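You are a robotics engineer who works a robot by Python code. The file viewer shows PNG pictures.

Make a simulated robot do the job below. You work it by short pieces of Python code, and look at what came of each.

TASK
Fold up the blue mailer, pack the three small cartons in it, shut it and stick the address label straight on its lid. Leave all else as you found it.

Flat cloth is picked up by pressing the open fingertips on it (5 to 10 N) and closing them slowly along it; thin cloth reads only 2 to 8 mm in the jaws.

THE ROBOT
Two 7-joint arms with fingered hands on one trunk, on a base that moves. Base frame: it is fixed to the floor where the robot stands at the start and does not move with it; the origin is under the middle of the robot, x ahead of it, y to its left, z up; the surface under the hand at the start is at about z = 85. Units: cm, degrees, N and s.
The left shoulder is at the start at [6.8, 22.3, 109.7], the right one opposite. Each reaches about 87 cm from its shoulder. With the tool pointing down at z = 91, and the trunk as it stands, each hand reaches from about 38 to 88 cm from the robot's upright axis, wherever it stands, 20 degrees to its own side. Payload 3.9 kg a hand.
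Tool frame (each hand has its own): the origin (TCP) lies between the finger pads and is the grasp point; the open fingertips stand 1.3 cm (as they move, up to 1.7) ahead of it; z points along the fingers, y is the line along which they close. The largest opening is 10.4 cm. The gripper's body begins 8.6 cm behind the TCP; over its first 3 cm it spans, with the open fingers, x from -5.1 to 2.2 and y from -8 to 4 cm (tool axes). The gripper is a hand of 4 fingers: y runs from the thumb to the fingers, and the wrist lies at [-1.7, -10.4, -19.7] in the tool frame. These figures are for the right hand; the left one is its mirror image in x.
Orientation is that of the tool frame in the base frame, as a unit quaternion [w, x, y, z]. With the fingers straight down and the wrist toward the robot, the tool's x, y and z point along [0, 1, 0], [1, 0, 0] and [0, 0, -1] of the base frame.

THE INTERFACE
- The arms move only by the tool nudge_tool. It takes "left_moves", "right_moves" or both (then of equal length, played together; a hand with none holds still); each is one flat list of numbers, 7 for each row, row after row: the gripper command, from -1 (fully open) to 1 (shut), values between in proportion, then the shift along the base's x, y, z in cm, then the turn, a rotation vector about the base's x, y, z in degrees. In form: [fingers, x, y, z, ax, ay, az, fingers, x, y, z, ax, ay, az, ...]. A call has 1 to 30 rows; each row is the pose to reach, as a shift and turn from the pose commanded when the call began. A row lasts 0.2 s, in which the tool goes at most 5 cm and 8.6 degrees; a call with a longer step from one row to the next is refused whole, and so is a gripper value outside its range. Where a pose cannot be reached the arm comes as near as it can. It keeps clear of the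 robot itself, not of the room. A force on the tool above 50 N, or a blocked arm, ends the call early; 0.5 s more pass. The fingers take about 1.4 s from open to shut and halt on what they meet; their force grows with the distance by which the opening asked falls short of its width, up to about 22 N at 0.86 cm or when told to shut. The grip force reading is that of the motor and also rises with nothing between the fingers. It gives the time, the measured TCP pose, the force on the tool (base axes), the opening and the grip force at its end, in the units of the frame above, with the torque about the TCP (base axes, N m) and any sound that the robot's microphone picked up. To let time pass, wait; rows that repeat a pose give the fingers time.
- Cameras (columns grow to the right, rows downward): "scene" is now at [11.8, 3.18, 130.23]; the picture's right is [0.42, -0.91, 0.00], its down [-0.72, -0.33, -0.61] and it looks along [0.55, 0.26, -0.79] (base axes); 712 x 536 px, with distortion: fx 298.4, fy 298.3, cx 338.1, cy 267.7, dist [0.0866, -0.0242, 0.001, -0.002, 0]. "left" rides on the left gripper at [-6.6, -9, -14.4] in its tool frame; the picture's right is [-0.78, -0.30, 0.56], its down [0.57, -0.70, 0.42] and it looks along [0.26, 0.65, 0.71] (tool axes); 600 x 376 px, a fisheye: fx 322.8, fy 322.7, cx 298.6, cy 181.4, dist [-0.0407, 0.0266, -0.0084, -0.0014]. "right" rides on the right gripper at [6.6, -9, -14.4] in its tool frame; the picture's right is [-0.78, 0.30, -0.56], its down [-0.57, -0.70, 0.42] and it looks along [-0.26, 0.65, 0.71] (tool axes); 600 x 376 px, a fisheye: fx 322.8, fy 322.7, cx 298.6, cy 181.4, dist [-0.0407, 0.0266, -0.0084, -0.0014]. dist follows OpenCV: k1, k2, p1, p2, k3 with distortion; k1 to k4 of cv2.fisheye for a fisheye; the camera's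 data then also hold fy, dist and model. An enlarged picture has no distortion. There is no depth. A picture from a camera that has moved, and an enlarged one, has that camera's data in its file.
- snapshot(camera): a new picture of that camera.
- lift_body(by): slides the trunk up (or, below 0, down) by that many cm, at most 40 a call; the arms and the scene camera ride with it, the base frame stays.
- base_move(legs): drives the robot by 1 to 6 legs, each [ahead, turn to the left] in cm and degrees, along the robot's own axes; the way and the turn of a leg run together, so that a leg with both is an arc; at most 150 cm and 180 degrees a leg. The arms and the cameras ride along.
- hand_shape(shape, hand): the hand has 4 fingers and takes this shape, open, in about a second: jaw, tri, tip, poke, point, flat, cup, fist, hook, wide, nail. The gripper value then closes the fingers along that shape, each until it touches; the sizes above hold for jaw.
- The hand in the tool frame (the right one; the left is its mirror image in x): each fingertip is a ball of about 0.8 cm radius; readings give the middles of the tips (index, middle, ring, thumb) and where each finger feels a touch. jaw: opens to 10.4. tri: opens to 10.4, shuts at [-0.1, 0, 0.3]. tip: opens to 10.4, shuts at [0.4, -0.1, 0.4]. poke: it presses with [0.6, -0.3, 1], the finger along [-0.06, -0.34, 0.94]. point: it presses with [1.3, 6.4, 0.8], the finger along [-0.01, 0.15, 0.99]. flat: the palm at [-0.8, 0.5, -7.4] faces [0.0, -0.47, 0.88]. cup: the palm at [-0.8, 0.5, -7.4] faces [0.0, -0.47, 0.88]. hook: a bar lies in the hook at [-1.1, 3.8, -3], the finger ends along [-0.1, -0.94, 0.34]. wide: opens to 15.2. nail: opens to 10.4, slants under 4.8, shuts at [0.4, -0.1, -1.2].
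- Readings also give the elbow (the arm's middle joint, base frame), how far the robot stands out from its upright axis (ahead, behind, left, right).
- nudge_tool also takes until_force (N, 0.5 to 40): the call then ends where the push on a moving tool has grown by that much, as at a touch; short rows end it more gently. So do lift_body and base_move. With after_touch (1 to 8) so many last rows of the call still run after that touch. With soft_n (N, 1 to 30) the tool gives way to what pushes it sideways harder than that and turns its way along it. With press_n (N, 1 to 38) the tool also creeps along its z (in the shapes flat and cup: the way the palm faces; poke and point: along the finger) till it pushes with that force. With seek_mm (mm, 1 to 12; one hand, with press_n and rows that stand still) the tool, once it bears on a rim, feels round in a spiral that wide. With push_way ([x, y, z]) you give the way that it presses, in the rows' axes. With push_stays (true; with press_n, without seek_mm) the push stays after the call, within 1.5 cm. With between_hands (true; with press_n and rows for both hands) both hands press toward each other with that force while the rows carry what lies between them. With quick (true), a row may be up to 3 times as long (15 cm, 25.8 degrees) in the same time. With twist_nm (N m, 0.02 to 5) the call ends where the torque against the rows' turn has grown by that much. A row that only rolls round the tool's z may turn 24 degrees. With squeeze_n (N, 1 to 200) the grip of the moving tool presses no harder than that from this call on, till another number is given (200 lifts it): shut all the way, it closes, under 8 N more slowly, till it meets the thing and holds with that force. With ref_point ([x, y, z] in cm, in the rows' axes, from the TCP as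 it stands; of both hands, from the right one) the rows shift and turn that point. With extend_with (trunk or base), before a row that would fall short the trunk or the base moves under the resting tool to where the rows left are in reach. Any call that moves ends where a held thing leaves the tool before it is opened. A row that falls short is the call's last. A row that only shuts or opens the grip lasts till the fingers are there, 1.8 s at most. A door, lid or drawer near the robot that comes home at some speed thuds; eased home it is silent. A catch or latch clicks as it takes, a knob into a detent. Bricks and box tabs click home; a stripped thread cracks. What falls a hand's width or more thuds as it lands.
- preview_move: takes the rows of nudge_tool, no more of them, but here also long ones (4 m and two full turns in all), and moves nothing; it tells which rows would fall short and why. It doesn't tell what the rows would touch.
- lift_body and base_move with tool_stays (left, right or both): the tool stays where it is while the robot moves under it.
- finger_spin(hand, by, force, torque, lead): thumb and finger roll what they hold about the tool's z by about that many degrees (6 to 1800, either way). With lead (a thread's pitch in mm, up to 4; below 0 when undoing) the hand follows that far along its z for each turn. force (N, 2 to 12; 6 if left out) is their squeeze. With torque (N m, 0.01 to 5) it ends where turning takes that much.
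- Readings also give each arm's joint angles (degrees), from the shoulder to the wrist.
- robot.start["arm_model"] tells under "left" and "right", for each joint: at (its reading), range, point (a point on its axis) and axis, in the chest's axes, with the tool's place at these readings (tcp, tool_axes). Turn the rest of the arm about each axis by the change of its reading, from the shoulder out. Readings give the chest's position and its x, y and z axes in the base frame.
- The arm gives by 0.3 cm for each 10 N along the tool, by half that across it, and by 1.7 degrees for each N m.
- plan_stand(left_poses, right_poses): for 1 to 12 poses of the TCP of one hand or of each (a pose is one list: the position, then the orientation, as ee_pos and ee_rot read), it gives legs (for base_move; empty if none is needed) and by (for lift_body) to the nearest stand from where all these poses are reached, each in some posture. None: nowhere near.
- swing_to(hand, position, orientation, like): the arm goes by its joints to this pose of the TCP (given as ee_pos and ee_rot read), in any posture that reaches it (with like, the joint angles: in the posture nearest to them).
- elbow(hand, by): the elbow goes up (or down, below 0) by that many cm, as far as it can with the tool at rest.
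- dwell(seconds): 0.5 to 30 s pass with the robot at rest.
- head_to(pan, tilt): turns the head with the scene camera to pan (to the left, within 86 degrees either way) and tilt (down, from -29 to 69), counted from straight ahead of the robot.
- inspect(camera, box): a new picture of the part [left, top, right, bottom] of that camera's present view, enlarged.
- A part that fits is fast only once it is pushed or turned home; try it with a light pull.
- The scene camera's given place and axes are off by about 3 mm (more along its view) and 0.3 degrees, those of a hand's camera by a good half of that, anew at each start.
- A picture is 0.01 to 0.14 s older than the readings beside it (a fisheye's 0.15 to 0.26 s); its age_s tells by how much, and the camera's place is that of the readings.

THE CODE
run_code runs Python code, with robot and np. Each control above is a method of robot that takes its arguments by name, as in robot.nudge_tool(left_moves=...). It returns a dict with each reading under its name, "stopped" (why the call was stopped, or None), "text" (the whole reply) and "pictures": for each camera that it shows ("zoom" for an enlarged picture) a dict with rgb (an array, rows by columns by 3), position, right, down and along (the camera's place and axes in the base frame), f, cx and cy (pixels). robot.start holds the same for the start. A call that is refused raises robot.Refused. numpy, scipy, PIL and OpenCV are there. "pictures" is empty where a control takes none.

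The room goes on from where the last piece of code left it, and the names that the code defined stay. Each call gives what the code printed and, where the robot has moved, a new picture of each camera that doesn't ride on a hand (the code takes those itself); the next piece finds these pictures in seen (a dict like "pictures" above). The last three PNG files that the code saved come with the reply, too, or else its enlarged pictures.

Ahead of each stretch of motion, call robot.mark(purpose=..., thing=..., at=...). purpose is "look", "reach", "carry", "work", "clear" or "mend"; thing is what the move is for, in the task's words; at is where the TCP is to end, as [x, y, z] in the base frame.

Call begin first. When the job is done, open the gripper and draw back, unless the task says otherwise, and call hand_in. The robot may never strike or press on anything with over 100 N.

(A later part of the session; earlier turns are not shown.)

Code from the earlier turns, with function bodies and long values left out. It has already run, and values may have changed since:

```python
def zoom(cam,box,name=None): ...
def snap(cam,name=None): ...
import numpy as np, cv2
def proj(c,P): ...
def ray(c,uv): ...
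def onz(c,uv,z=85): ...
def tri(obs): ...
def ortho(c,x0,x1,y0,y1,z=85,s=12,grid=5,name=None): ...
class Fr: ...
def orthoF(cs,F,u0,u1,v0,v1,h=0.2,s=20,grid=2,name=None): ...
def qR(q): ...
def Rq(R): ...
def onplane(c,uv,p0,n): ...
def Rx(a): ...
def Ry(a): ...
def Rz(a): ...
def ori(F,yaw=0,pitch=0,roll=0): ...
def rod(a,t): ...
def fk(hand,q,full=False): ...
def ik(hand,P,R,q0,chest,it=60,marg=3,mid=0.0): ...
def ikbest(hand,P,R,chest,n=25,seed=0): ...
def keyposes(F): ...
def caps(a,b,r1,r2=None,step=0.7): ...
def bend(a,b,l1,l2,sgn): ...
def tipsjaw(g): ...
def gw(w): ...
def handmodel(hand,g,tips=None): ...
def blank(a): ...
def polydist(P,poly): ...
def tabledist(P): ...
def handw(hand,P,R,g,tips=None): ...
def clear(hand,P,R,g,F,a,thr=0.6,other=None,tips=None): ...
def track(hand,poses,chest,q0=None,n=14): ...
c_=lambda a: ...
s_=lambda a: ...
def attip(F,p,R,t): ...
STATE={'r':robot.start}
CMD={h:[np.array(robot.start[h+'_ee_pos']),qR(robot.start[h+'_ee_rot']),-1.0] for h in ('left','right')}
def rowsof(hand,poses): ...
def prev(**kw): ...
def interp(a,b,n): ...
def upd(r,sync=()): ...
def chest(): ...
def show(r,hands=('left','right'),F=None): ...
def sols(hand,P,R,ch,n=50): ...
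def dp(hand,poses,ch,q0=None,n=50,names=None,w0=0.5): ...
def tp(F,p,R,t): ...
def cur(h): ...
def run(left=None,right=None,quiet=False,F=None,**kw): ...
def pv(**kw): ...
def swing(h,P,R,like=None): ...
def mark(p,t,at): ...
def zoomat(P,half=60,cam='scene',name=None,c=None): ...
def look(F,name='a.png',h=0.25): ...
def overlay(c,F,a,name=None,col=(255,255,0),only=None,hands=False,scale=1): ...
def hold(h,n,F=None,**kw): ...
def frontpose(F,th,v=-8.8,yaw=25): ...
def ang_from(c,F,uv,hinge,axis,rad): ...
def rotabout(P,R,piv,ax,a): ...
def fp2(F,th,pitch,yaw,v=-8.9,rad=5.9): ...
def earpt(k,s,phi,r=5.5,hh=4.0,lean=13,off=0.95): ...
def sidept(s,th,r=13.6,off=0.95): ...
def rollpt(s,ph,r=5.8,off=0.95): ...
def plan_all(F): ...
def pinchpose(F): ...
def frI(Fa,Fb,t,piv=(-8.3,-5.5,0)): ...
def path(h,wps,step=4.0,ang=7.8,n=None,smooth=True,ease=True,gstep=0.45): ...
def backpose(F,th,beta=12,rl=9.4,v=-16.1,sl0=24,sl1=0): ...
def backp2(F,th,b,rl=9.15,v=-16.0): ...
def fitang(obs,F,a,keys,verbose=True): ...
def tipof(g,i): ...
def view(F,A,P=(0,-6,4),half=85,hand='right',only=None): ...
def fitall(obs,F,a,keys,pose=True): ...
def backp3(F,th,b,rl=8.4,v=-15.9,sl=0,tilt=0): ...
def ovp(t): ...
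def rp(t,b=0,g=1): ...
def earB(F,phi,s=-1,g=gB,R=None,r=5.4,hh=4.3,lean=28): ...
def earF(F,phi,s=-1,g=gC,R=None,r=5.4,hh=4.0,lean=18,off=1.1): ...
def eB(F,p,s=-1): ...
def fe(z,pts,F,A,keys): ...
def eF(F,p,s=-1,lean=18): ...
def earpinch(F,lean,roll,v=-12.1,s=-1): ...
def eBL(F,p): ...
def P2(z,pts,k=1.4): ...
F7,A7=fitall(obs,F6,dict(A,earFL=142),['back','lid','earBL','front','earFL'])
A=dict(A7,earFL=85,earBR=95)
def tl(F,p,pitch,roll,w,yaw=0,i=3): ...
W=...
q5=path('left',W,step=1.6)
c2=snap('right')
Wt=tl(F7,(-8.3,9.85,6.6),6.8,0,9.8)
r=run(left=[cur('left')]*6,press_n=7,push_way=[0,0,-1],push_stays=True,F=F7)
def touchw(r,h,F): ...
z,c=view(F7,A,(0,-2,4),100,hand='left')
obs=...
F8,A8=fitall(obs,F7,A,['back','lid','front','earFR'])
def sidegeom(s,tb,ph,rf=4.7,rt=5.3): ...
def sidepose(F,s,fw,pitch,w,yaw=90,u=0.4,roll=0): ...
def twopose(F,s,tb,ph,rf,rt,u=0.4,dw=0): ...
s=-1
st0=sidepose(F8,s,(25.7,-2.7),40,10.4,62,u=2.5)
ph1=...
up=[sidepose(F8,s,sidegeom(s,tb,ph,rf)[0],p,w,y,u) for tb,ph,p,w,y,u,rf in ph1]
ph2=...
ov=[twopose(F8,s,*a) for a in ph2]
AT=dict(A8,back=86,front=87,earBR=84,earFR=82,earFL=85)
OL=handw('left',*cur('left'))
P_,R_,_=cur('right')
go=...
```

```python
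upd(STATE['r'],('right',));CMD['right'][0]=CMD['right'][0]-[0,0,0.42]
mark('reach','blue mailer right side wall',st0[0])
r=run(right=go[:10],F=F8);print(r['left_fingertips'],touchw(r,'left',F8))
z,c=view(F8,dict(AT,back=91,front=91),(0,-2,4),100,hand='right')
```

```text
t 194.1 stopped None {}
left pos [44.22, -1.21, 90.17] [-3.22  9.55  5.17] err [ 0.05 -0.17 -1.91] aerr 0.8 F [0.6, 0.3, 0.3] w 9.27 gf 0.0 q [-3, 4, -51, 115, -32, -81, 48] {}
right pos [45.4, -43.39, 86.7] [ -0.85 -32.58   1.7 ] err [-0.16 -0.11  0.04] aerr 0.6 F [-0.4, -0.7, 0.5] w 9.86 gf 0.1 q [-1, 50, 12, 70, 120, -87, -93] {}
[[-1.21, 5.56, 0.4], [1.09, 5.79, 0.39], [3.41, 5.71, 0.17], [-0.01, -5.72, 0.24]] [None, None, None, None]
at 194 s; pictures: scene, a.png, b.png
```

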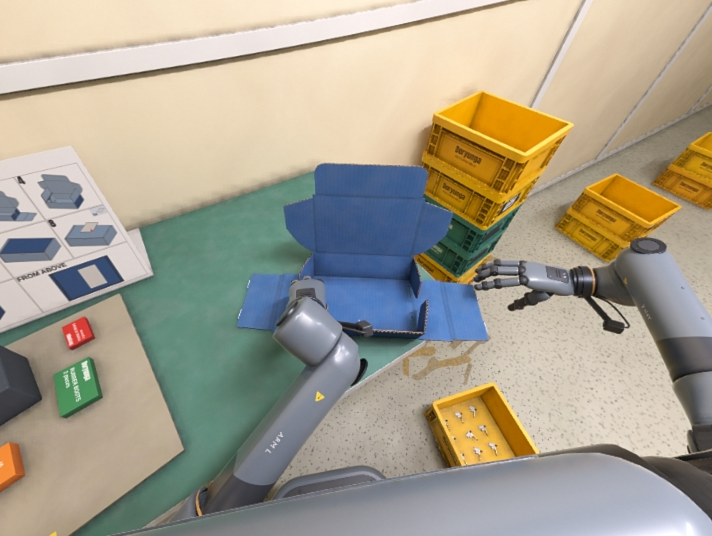

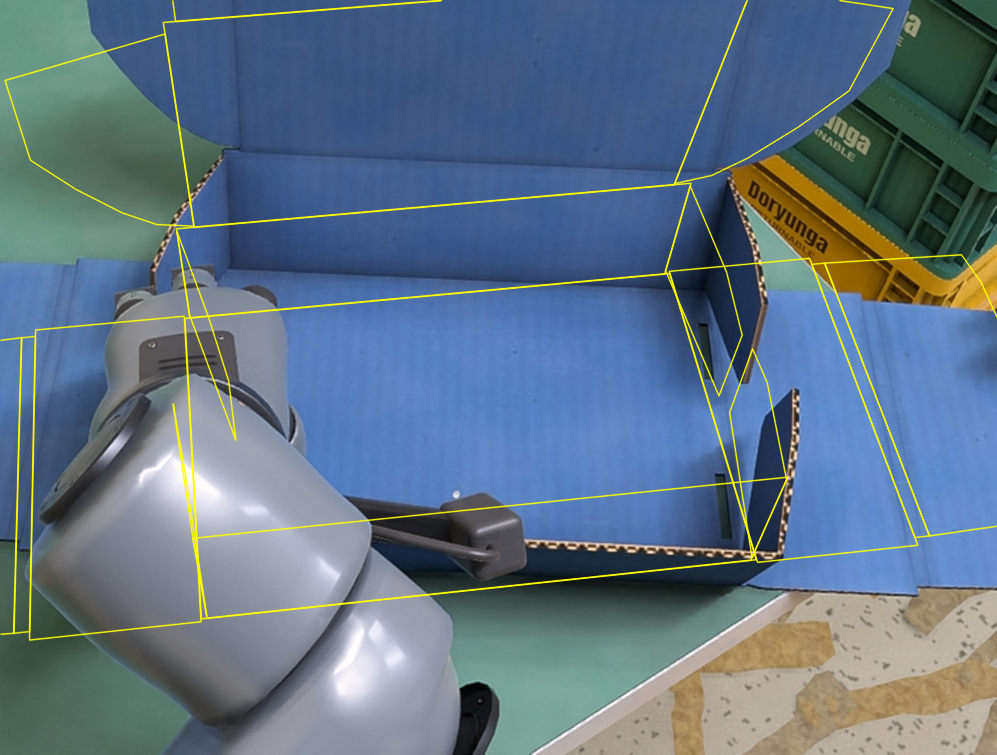

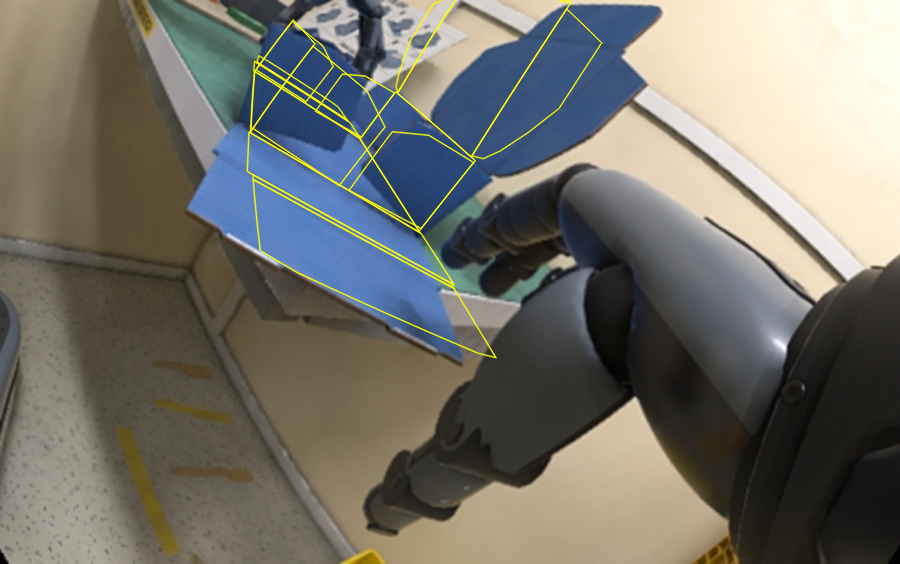

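```python
obs=P2(z,[((78,259),'sideL',(8.0,19.5)),((918,595),'sideR',(-8.0,-19.5)),((861,295),'sideR',(8.0,-19.5)),((719,473),'floor',(-2.6,-11.62)),((727,538),'floor',(-5.75,-11.62)),((703,323),'floor',(5.75,-11.62)),((226,150),'back',(15.15,11.95)),((729,173),'back',(15.15,-11.95)),((780,555),'front',(-15.15,-11.95)),((796,390),'earFR',(-13.4,-19.4)),((765,302),'earBR',(13.4,-19.4)),((153,275),'earBL',(13.4,19.4))])+P2(c,[((648,88),'flapR',(27.6,-17.4)),((490,178),'back',(15.15,-11.95)),((461,363),'innerR',(7.35,-27.25)),((187,208),'innerR',(-7.35,-27.25))],1.5)
F9,A9=fitall(obs,Fr(47.5,-11.5,-8),dict(AT,back=68,front=72),['back','lid','front','earFR','earBR','earBL'])
cl=snap('left');overlay(cl,F9,A9,'a.png',scale=1.5);zoomat(F9.w((3,12,7)),70,cam='left',name='b.png');
```

```text
F [ 48.02 -11.6 ] -11.02 {'back': np.float64(76.4), 'lid': np.float64(3.5), 'front': np.float64(72.9), 'earFR': np.float64(79.0), 'earBR': np.float64(84.6), 'earBL': np.float64(71.2)} res [3, 1, -2, -1, -2, -1, 1, 1, 0, -1, 0, 0, -1, 1, 1, -1, 2, 1, 0, -2, 0, 1, 0, -2, 0, 0, 0, -1, 1, -3, 0, -3]
at 194 s; pictures: a.png, b.png
```

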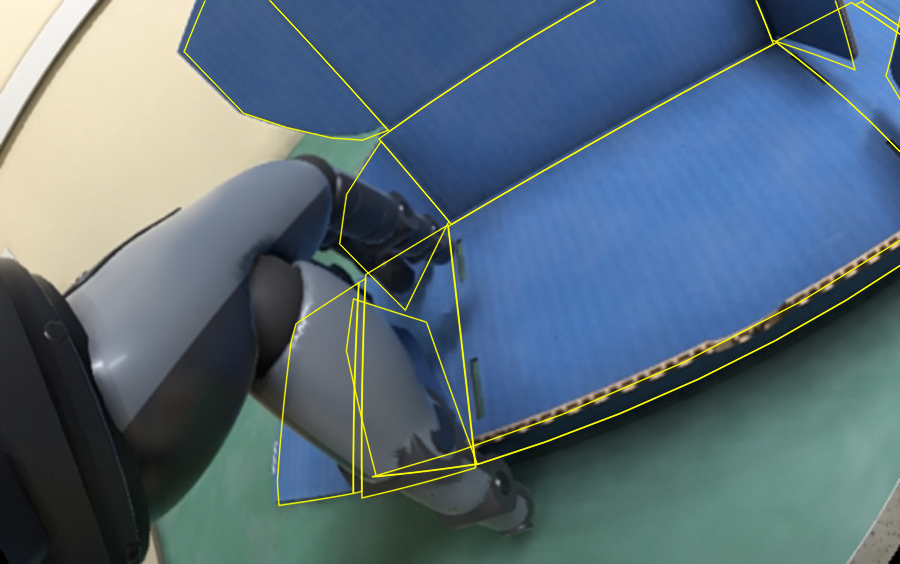

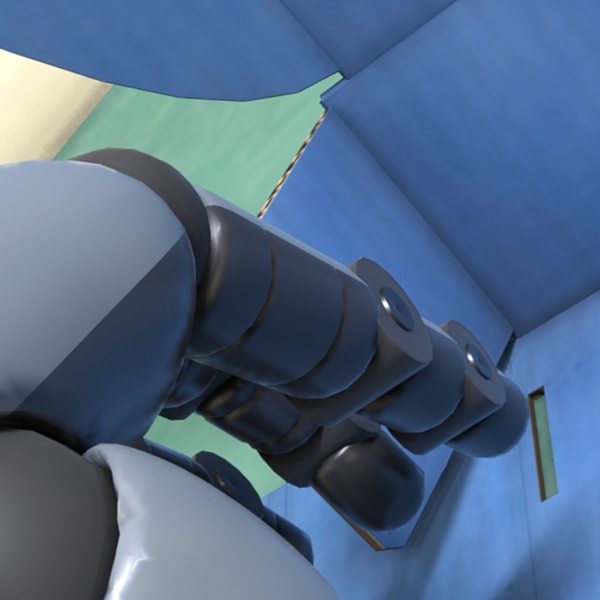

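```python
A=dict(A9,earFL=82)
upd(STATE['r'],('left','right'))
def lT(F,um,dz=0,pitch=-22,v=7): return tl(F,(um,v,1.05+dz),pitch,0,10.4,i=1)
for um in (0,0.5,1,1.5,2): print(um,clear('left',*lT(F9,um),F9,dict(A,front=90,back=92,earFL=88,earBL=80),thr=0.8))
Pp,Rp=earpinch(F9,13.5,-8,v=-12.4)
pr=path('right',[(F9.w((1,-24,11)),ori(F9,80,18,-4),gw(6)),(Pp-Rp[:,2]*5.5+F9.d((0,-1,0)),Rp,gw(4.5)),(Pp,Rp,gw(4.2))],step=3.2)
P_,R_,_=cur('left')
pl=path('left',[(P_+F9.d((0.3,0,2.4)),ori(F9,8,4,0),-1),tl(F9,(-0.3,8,7),-8,0,10.4,yaw=2,i=1),lT(F9,-1.4,1.0)],n=len(pr))
for a,b in zip(pl,pr): print(np.round(F9.l(a[0]),1),clear('left',*a,F9,A,thr=0.7),np.round(F9.l(b[0]),1),clear('right',*b,F9,A,thr=0.8,other=handw('left',*a)))
pv(left=pl+[lT(F9,1.2)],right=pr)
```

```text
0 ['floor/middle 0.0', 'front/thumbM 0.0', 'table/middle 0.2']
0.5 ['floor/middle 0.0', 'front/thumbM -0.3', 'table/middle 0.2']
1 ['floor/middle 0.0', 'front/thumbM -0.5', 'table/middle 0.2']
1.5 ['floor/middle 0.0', 'front/thumbM -1.0', 'table/middle 0.2']
2 ['floor/middle 0.0', 'front/thumbM -0.9', 'table/middle 0.2']
[-5.5  9.5  6.7] ['front/thumbM -0.0'] [  2.9 -30.6   4.2] []
[-5.4  9.3  7.7] ['front/thumb 0.5'] [  2.  -28.5   7.8] []
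[-5.6  8.4  8. ] [] [  1.4 -26.1  10.3] []
[-5.9  7.3  8.2] [] [  0.9 -23.3  11. ] []
[-6.2  6.6  8.2] [] [  1.2 -19.2  11. ] []
[-6.4  6.3  7.7] [] [  2.1 -15.   11.1] []
[-6.6  6.1  6.6] [] [  2.8 -13.1  10.8] []
[-6.7  5.9  5.4] [] [  3.2 -12.5   7.8] []
[-6.8  5.9  4.7] ['front/thumbM 0.5'] [  3.4 -12.4   5.6] []
left 10 ['every row is in reach']
right 9 ['every row is in reach']
at 194 s; pictures: scene
```

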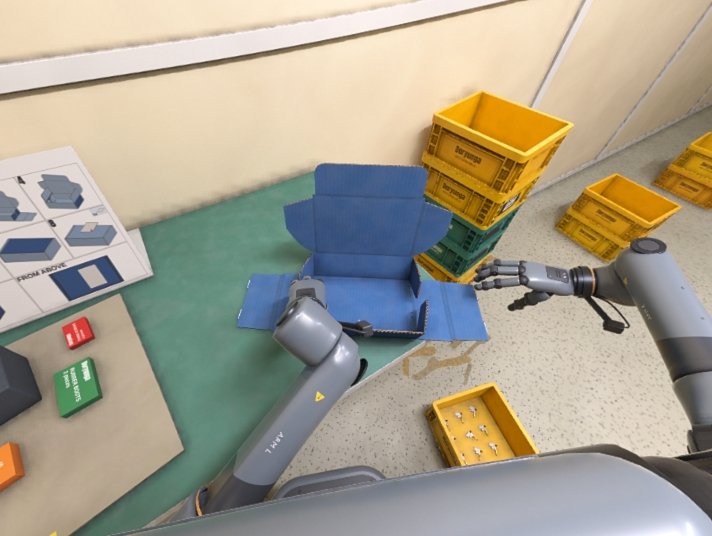

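```python
def lT(F,um,dz=0,pitch=-22,v=7,w=10.4): return tl(F,(um,v,1.05+dz),pitch,0,w,i=1)
for w in (9,8.5,8,7.5,7): print(w,clear('left',*lT(F9,-1.4,w=w),F9,dict(A,front=90,back=92,earFL=88,earBL=80),thr=0.8))
pl[-1]=lT(F9,-1.4,0.5)
mark('mend','blue mailer front and back walls',Pp)
r=run(left=pl,right=pr,F=F9)
r=run(left=[cur('left')]*4,press_n=12,push_way=[0,0,-1],push_stays=True,F=F9);print(r['left_fingertips'],touchw(r,'left',F9))
z,c=view(F9,A,(0,-2,4),100,hand='right');overlay(snap('left'),F9,A,'c.png',scale=1.5);
```

```text
9 ['floor/middle 0.0', 'front/thumbM 0.5', 'table/middle 0.2']
8.5 ['floor/middle 0.0', 'front/thumbM 0.3', 'table/middle 0.2']
8 ['floor/middle 0.0', 'front/thumbM -0.1', 'table/middle 0.2']
7.5 ['floor/middle 0.0', 'front/thumbM -0.4', 'table/middle 0.2']
7 ['floor/middle 0.0', 'front/thumbM -0.8', 'table/middle 0.2']
t 196.4 stopped None {}
left pos [42.45, -4.47, 89.23] [-6.83  5.93  4.23] err [-0.01  0.04  0.06] aerr 0.2 F [-0.1, 0.0, -0.5] w 9.64 gf 0.1 q [25, 11, -53, 109, 15, -102, 53] {}
right pos [49.03, -24.21, 90.47] [  3.4  -12.18   5.47] err [ 0.03  0.21 -0.15] aerr 0.2 F [0.1, 0.0, -0.3] w 4.25 gf 0.0 q [9, 64, -21, 117, 84, -61, -51] {}
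t 197.7 stopped None {}
left pos [42.68, -4.5, 88.45] [-6.6   5.95  3.45] err [0. 0. 0.] aerr 0.0 F [-0.3, 0.3, 11.0] w 9.54 gf 0.1 q [24, 12, -54, 108, 14, -100, 53] {'left_mean force': [0.49, -0.11, 6.96], 'left_touch': [None, [1.07, 6.07, 1.19], None, None]}
right pos [48.98, -24.21, 90.51] [  3.35 -12.19   5.51] err [-0.02  0.21 -0.11] aerr 0.3 F [0.4, 0.2, -1.0] w 4.2 gf 0.1 q [9, 64, -21, 117, 84, -61, -51] {'right_mean force': [-0.22, 0.01, -0.22]}
[[-1.21, 5.89, 0.27], [1.07, 5.84, 0.32], [3.51, 6.1, 0.08], [0.0, -6.1, 0.09]] [None, [-1.33, 7.03, 0.21], None, None]
at 199 s; pictures: scene, a.png, b.png, c.png
```

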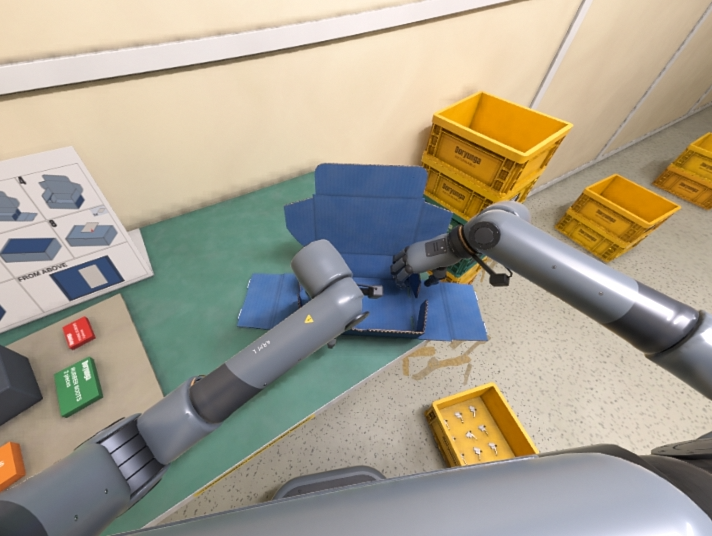

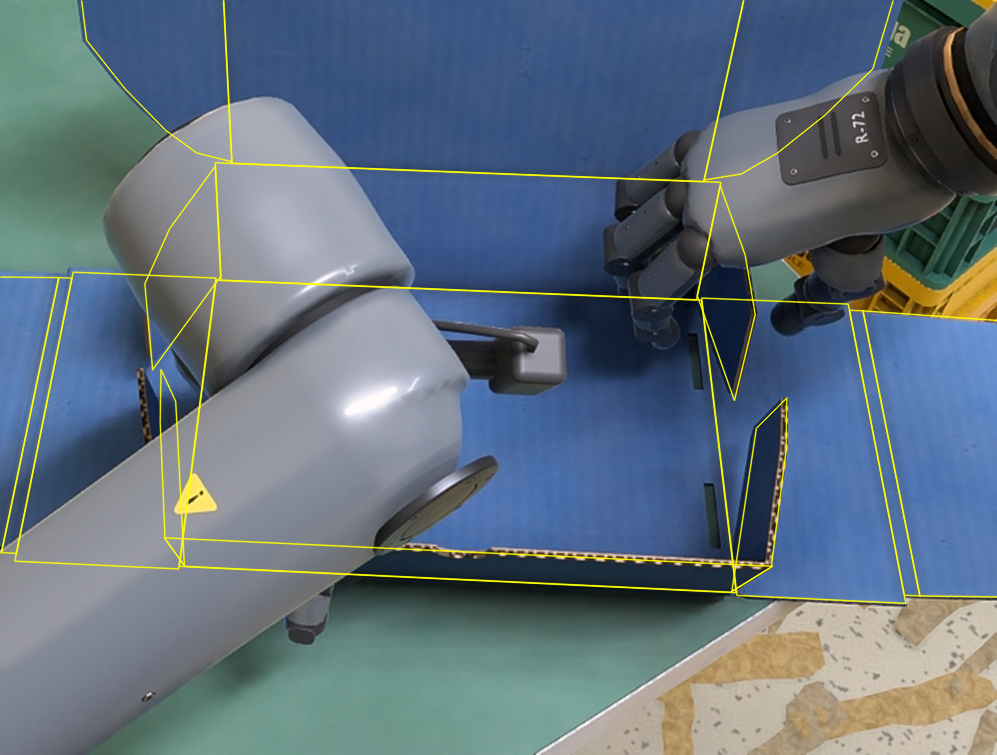

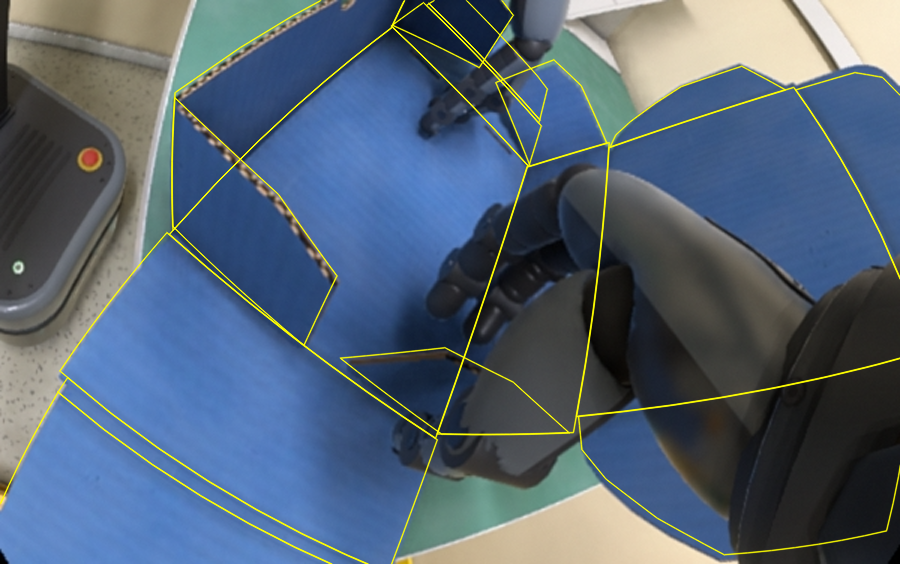

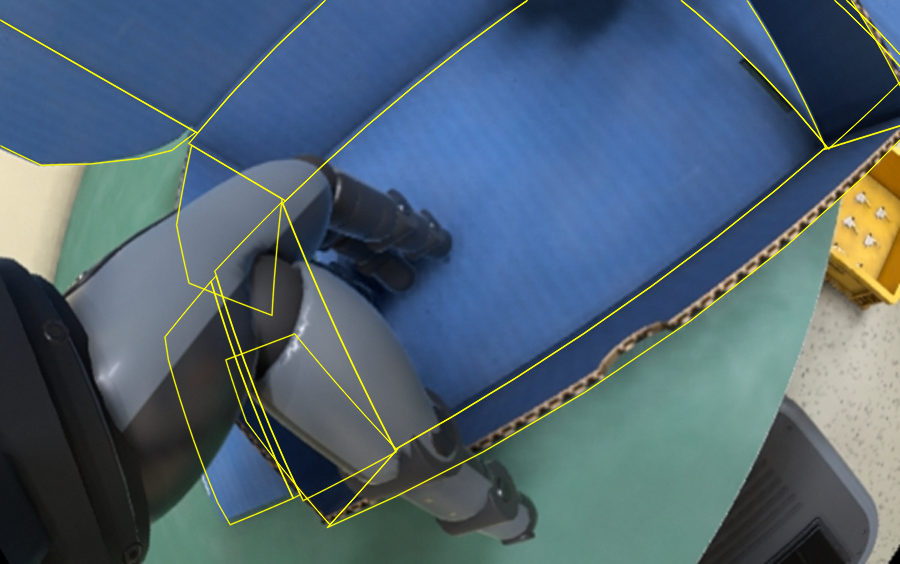

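```python
import inspect as _i
z,c=view(F9,A,P=(2,-2,4),half=120,hand='right')
S=snap('scene','c.png')
print(STATE['r']['text'])
```

```text
clock: 197.7
left_ee_pos: [42.68, -4.5, 88.45]
left_ee_rot: [-0.138, 0.759, 0.626, -0.112]
left_contact_force: [-0.3, 0.3, 11.0]
left_mean force: [0.49, -0.11, 6.96]
left_still pressing with: 12
left_ft_torque: [0.0, -0.57, -0.04]
left_width: 9.54
left_grip_force: 0.1
left_shape: jaw
left_fingertips: [[-1.21, 5.89, 0.27], [1.07, 5.84, 0.32], [3.51, 6.1, 0.08], [0.0, -6.1, 0.09]]
left_touch: [-, [1.07, 6.07, 1.19], -, -]
left_joint angles: [24.2, 11.9, -53.7, 108.3, 14.0, -100.5, 53.2]
left_elbow: [21.17, 24.93, 100.15]
right_ee_pos: [48.98, -24.21, 90.51]
right_ee_rot: [0.072, 0.097, 0.993, -0.007]
right_contact_force: [0.4, 0.2, -1.0]
right_mean force: [-0.22, 0.01, -0.22]
right_ft_torque: [0.03, 0.0, 0.0]
right_width: 4.2
right_grip_force: 0.1
right_shape: jaw
right_fingertips: [[0.9, 2.91, 0.41], [-1.12, 2.79, 0.41], [-3.2, 2.9, 0.1], [-0.01, -2.89, 0.34]]
right_joint angles: [9.0, 63.9, -21.0, 117.0, 84.1, -60.7, -51.1]
right_elbow: [13.35, -47.42, 112.83]
left joints allow a turn about the tool's z of: [180.0, -30.0]
trunk travel left (down, up): [-70.9, 23.1]
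robot x, y, heading: [0.05, -0.1, -0.0]
stands out: [53.9, 23.5, 31.7, 55.5]
chest position: [-0.18, -0.01, 125.57]
chest axes: [[1.0, 0.0, 0.001], [0.0, 1.0, 0.0], [-0.001, 0.0, 1.0]]
head pan, tilt: [-8.1, 52.0]
at 202 s; pictures: a.png, b.png, c.png
```

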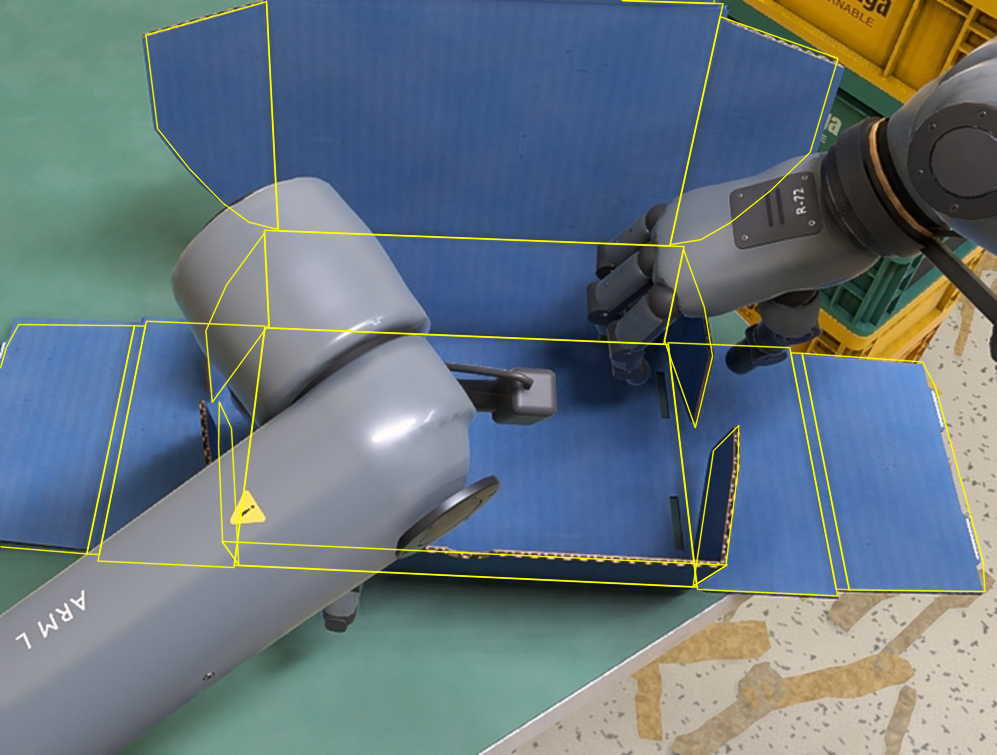

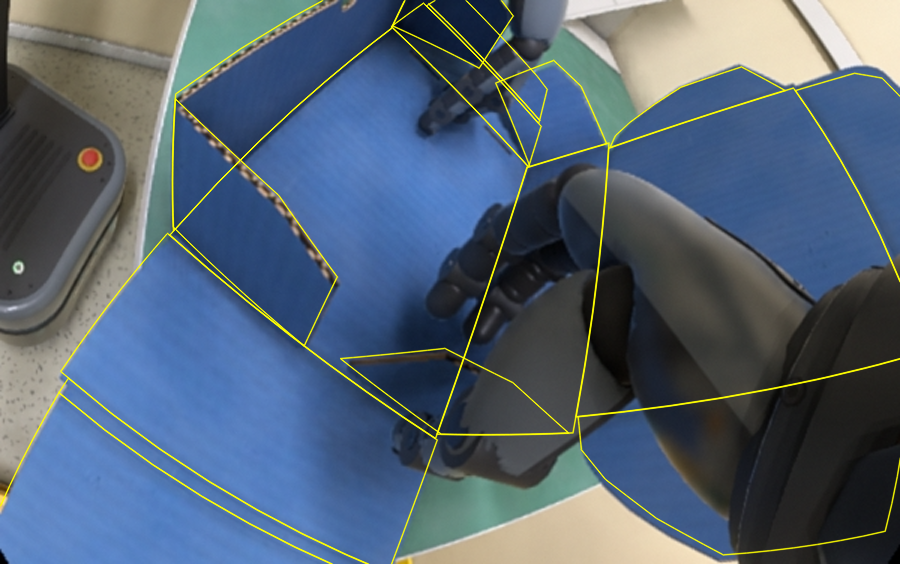

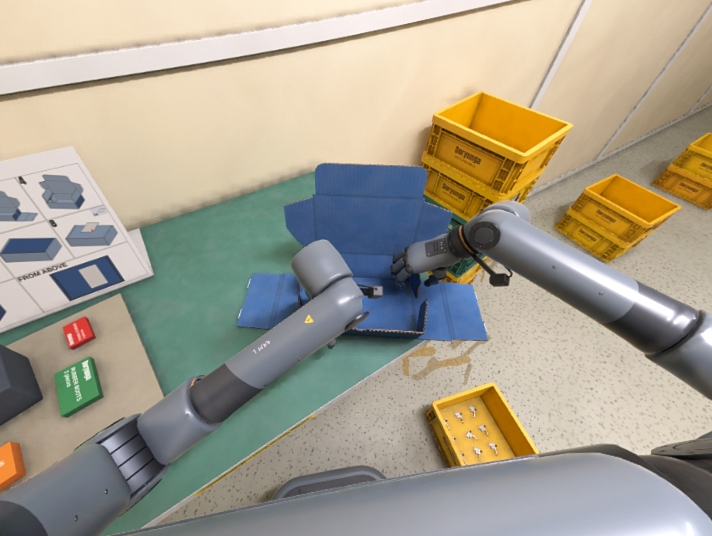

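```python
print(CMD['left'][0],CMD['right'][0],CMD['right'][2])
pull=[]
for l,ro,v in [(10.5,-10.5,-12.3),(7.5,-13,-12.15),(4.5,-15.5,-12.0),(1.5,-18,-11.9),(-1.5,-20,-11.8)]:
    P,R=earpinch(F9,l,ro,v=v);pull.append((P,R,1.0))
    Ax=dict(A,back=90-l,earBR=89)
    print(l,np.round(F9.l(P),2),clear('right',P,R,1.0,F9,Ax,1.0,other=handw('left',CMD['left'][0],CMD['left'][1],-1)))
pv(right=pull)
for w in (10.4,9,8,7.4):
    P,R,g=lT(F9,-1.4,w=w)
    print(w,np.round(F9.l(P),2),np.round(F9.l(P+R@(tipof(g,3)*[-1,1,1])),2),clear('left',P,R,g,F9,dict(A,front=90,back=91.5),0.6))
```

```text
[42.68 -4.5  88.45] [ 48.99542451 -24.42264128  90.62002301] 0.19230769230769224
10.5 [  3.13 -12.3    5.38] ['earBR/ring -0.4']
7.5 [  2.86 -12.15   5.12] ['earBR/ring -0.3']
4.5 [  2.61 -12.     4.86] ['earBR/ring -0.1']
1.5 [  2.37 -11.9    4.58] ['earBR/thumb -0.1']
-1.5 [  2.15 -11.8    4.28] ['earBR/thumb -0.2']
right 5 ['every row is in reach']
10.4 [-6.81  5.9   3.67] [-12.41   5.9    5.82] ['floor/middle 0.0', 'table/middle 0.2']
9 [-6.16  5.9   3.41] [-11.14   5.9    5.28] ['floor/middle 0.0', 'front/thumbM 0.5', 'table/middle 0.2']
8 [-5.7   5.9   3.22] [-10.23   5.9    4.89] ['floor/middle 0.0', 'front/thumbM -0.1', 'table/middle 0.2']
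7.4 [-5.42  5.9   3.11] [-9.68  5.9   4.66] ['floor/middle 0.0', 'front/thumbM -0.5', 'table/middle 0.2']
at 204 s; pictures: scene
```

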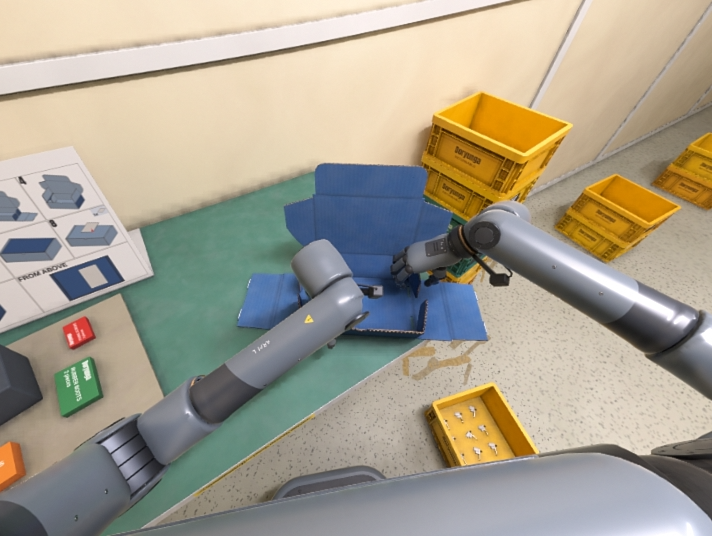

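```python
mark('work','blue mailer: back wall upright',pull[-1][0])
P,R,_=cur('right')
r=run(right=[(P,R,1.0)],F=F9,squeeze_n=14)
r=run(right=pull+[pull[-1]],F=F9)
z,c=view(F9,dict(A,back=91,earBR=89),P=(2,-2,4),half=120,hand='right')
```

```text
t 206.5 stopped None {}
left pos [42.46, -4.46, 88.64] [-6.82  5.94  3.64] err [-0.22  0.04  0.19] aerr 0.0 F [-3.4, 0.1, 11.9] w 9.66 gf 0.0 q [24, 12, -54, 109, 14, -101, 53] {'left_mean force': [-3.28, 0.62, 12.12], 'left_touch': [None, [0.93, 6.31, 1.34], None, None]}
right pos [48.95, -24.31, 90.72] [  3.34 -12.3    5.72] err [-0.05  0.11  0.1 ] aerr 0.5 F [-1.7, 2.1, 2.3] w 0.09 gf 13.9 q [9, 64, -21, 117, 84, -61, -52] {'right_mean force': [0.06, 0.44, 0.35], 'right_touch': [[0.69, -0.23, 0.24], [-1.13, -0.05, 0.36], [-3.03, -0.17, -0.04], [0.02, -0.49, 0.27]]}
t 208.1 stopped None {}
left pos [42.43, -4.47, 88.75] [-6.85  5.93  3.75] err [-0.25  0.03  0.3 ] aerr 0.3 F [-3.3, 0.5, 11.4] w 9.65 gf 0.0 q [24, 12, -54, 108, 14, -101, 53] {'left_touch': [None, [0.95, 6.28, 1.19], None, None]}
right pos [47.88, -23.47, 89.23] [  2.13 -11.68   4.23] err [ 0.01  0.12 -0.05] aerr 0.6 F [-1.4, 0.7, 3.2] w 0.08 gf 14.1 q [-1, 64, -21, 125, 70, -49, -51] {'right_touch': [[0.7, -0.18, 0.34], [-1.13, -0.35, 0.42], [-2.95, -0.46, -0.03], [0.0, -0.52, 0.25]]}
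at 209 s; pictures: scene, a.png, b.png
```

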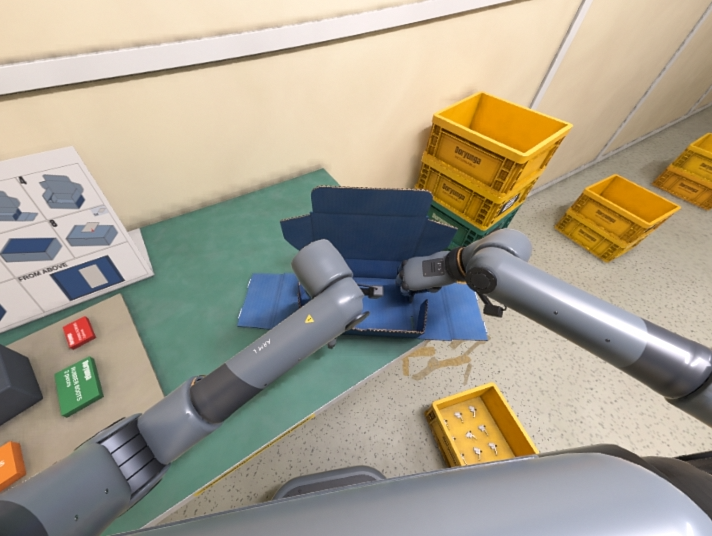

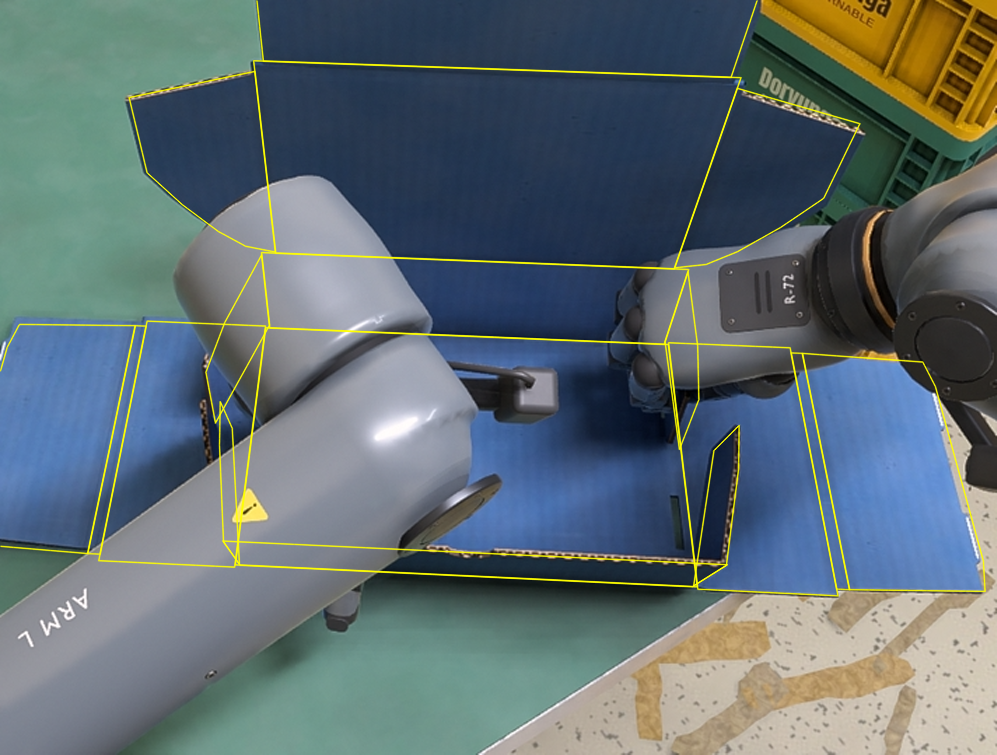

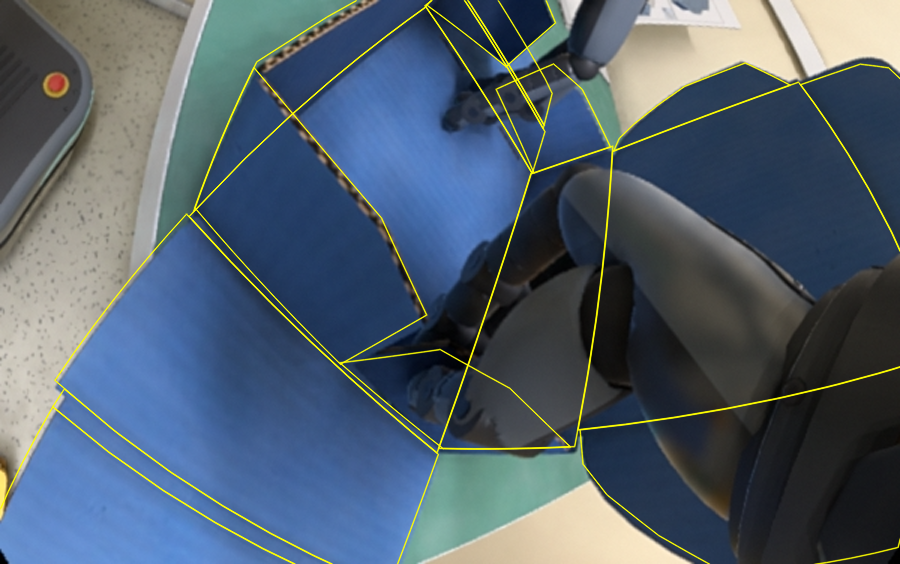

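```python
r=STATE['r'];upd(r,('left',))
P0,R0,_=cur('left');Pa=lT(F9,-1.4)[0]
L=[]
for w in (9.6,8.8,8.1,7.6,7.3,7.3):
    P,R,g=lT(F9,-1.4,w=w);L.append((P0+P-Pa,R0,g))
mark('work','blue mailer: front wall upright',L[-1][0])
r=run(left=L,F=F9,press_n=10,push_way=[0,0,-1],push_stays=True)
z,c=view(F9,dict(A,back=91,earBR=89,front=90),P=(2,-2,4),half=120,hand='right')
```

```text
t 210.4 stopped None {}
left pos [43.84, -4.55, 87.68] [-5.45  6.12  2.68] err [0. 0. 0.] aerr 0.0 F [-0.8, 0.8, 0.4] w 3.67 gf 0.1 q [26, 11, -53, 105, 16, -99, 52] {'left_touch': [None, None, None, [-0.23, -2.5, -4.05]]}
right pos [48.09, -23.38, 89.1] [  2.32 -11.55   4.1 ] err [ 0.22  0.21 -0.18] aerr 0.4 F [0.6, -0.8, -0.5] w 0.07 gf 13.7 q [-1, 64, -21, 125, 70, -48, -51] {'right_touch': [[0.85, -0.09, 0.31], [-1.01, -0.32, 0.25], None, [-0.09, -0.49, 0.32]]}
at 211 s; pictures: scene, a.png, b.png
```

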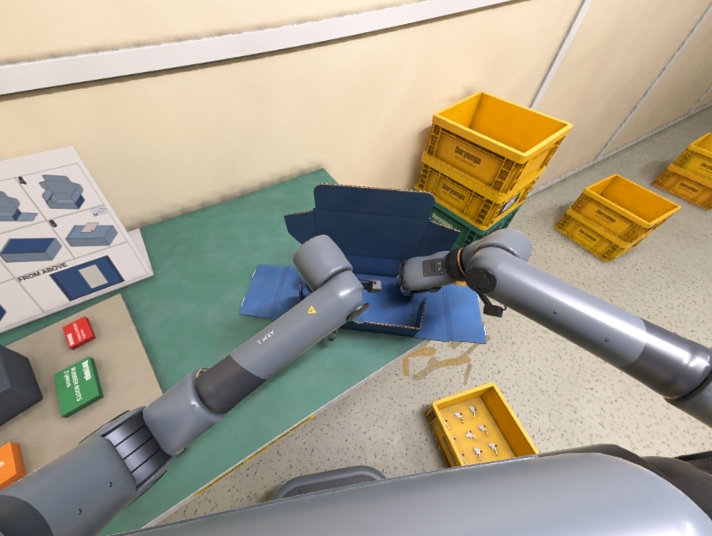

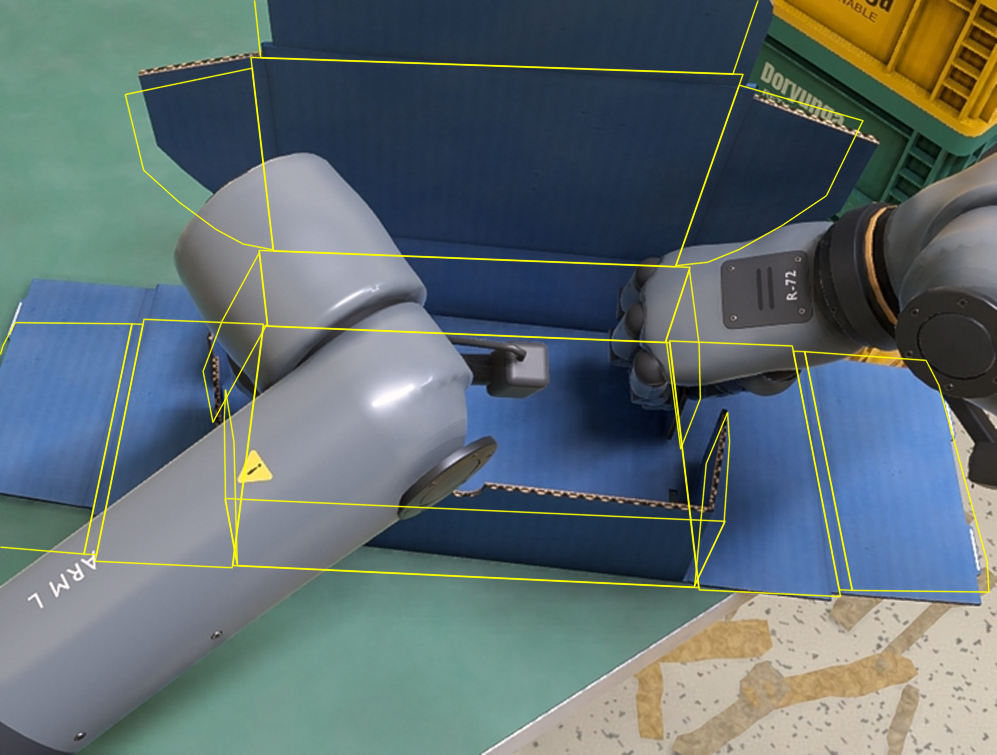

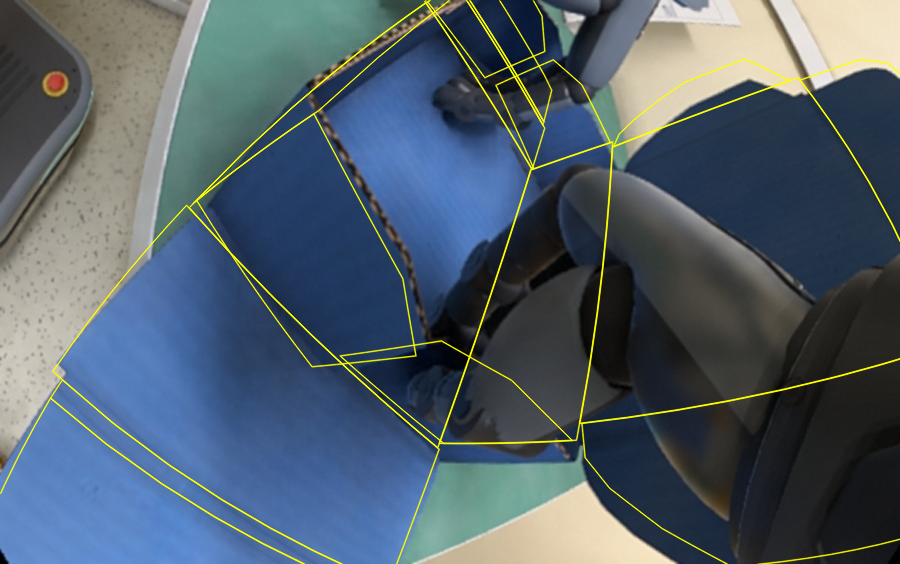

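```python
print(r['text']);print([round(l[2],2) for l in L],CMD['left'][2])
c=snap('left','a.png')
```

```text
clock: 210.4
left_ee_pos: [43.84, -4.55, 87.68]
left_ee_rot: [-0.147, 0.758, 0.625, -0.119]
left_contact_force: [-0.8, 0.8, 0.4]
left_still pressing with: 10
left_ft_torque: [0.0, -0.05, -0.01]
left_width: 3.67
left_grip_force: 0.1
left_shape: jaw
left_fingertips: [[-0.92, 2.24, 0.36], [1.09, 3.15, 0.34], [3.29, 3.42, -0.02], [-0.08, -1.82, 0.21]]
left_touch: [-, -, -, [-0.23, -2.5, -4.05]]
left_joint angles: [25.6, 11.1, -52.7, 104.8, 15.6, -99.3, 52.2]
left_elbow: [21.99, 24.31, 100.46]
right_ee_pos: [48.09, -23.38, 89.1]
right_ee_rot: [0.176, 0.093, 0.98, -0.018]
right_contact_force: [0.6, -0.8, -0.5]
right_ft_torque: [0.04, -0.03, -0.07]
right_width: 0.07
right_grip_force: 13.7
right_shape: jaw
right_fingertips: [[0.67, 0.4, 0.27], [-1.07, 0.23, 0.25], [-3.01, 0.18, -0.07], [-0.04, -1.07, 0.15]]
right_touch: [[0.85, -0.09, 0.31], [-1.01, -0.32, 0.25], -, [-0.09, -0.49, 0.32]]
right_joint angles: [-1.0, 64.3, -21.0, 124.9, 69.6, -48.5, -51.3]
right_elbow: [9.36, -47.99, 112.17]
left joints allow a turn about the tool's z of: [160.0, -30.0]
trunk travel left (down, up): [-70.9, 23.1]
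robot x, y, heading: [0.05, -0.1, -0.0]
stands out: [52.1, 23.5, 31.0, 55.9]
chest position: [0.0, -0.02, 125.68]
chest axes: [[1.0, 0.0, 0.0001], [0.0, 1.0, 0.0001], [-0.0001, -0.0001, 1.0]]
head pan, tilt: [-8.1, 52.0]
[-0.85, -0.69, -0.56, -0.46, -0.4, -0.4] -0.40384615384615374
at 211 s; pictures: a.png
```

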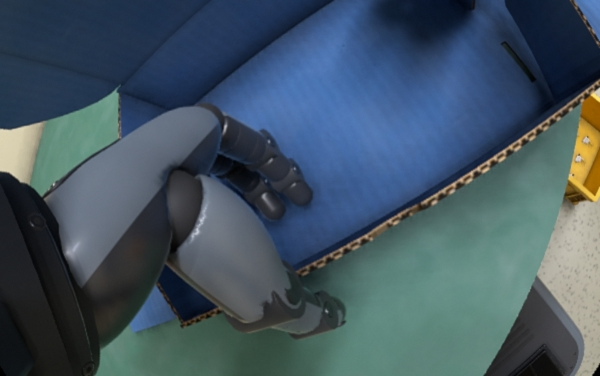

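```python
r=upd(robot.dwell(seconds=1.5));show(r,F=F9);print(r['left_fingertips'],r.get('left_still pressing with'))
z,c=view(F9,dict(A,back=91,earBR=89,front=90),P=(2,-2,4),half=120,hand='left')
```

```text
t 212.5 stopped None {}
left pos [43.78, -4.8, 88.27] [-5.46  5.86  3.27] err [-0.06 -0.25  0.59] aerr 0.7 F [-2.5, -0.7, 7.8] w 7.44 gf 0.0 q [26, 11, -53, 105, 15, -99, 52] {'left_mean force': [-5.58, 1.73, 12.86], 'left_touch': [[-1.0, 5.52, 1.05], [1.03, 4.8, 1.34], None, None]}
right pos [48.08, -23.51, 89.11] [  2.33 -11.68   4.11] err [ 0.21  0.08 -0.17] aerr 0.4 F [0.9, -0.6, -0.2] w 0.07 gf 14.0 q [-1, 64, -21, 125, 70, -48, -51] {'right_mean force': [2.47, -1.53, -0.16], 'right_touch': [[0.8, -0.15, 0.38], [-1.02, -0.3, 0.24], None, [-0.1, -0.5, 0.31]]}
[[-1.07, 4.98, 0.28], [1.17, 4.72, 0.34], [3.35, 4.4, 0.11], [0.05, -4.49, 0.32]] 10
at 213 s; pictures: scene, a.png, b.png
```

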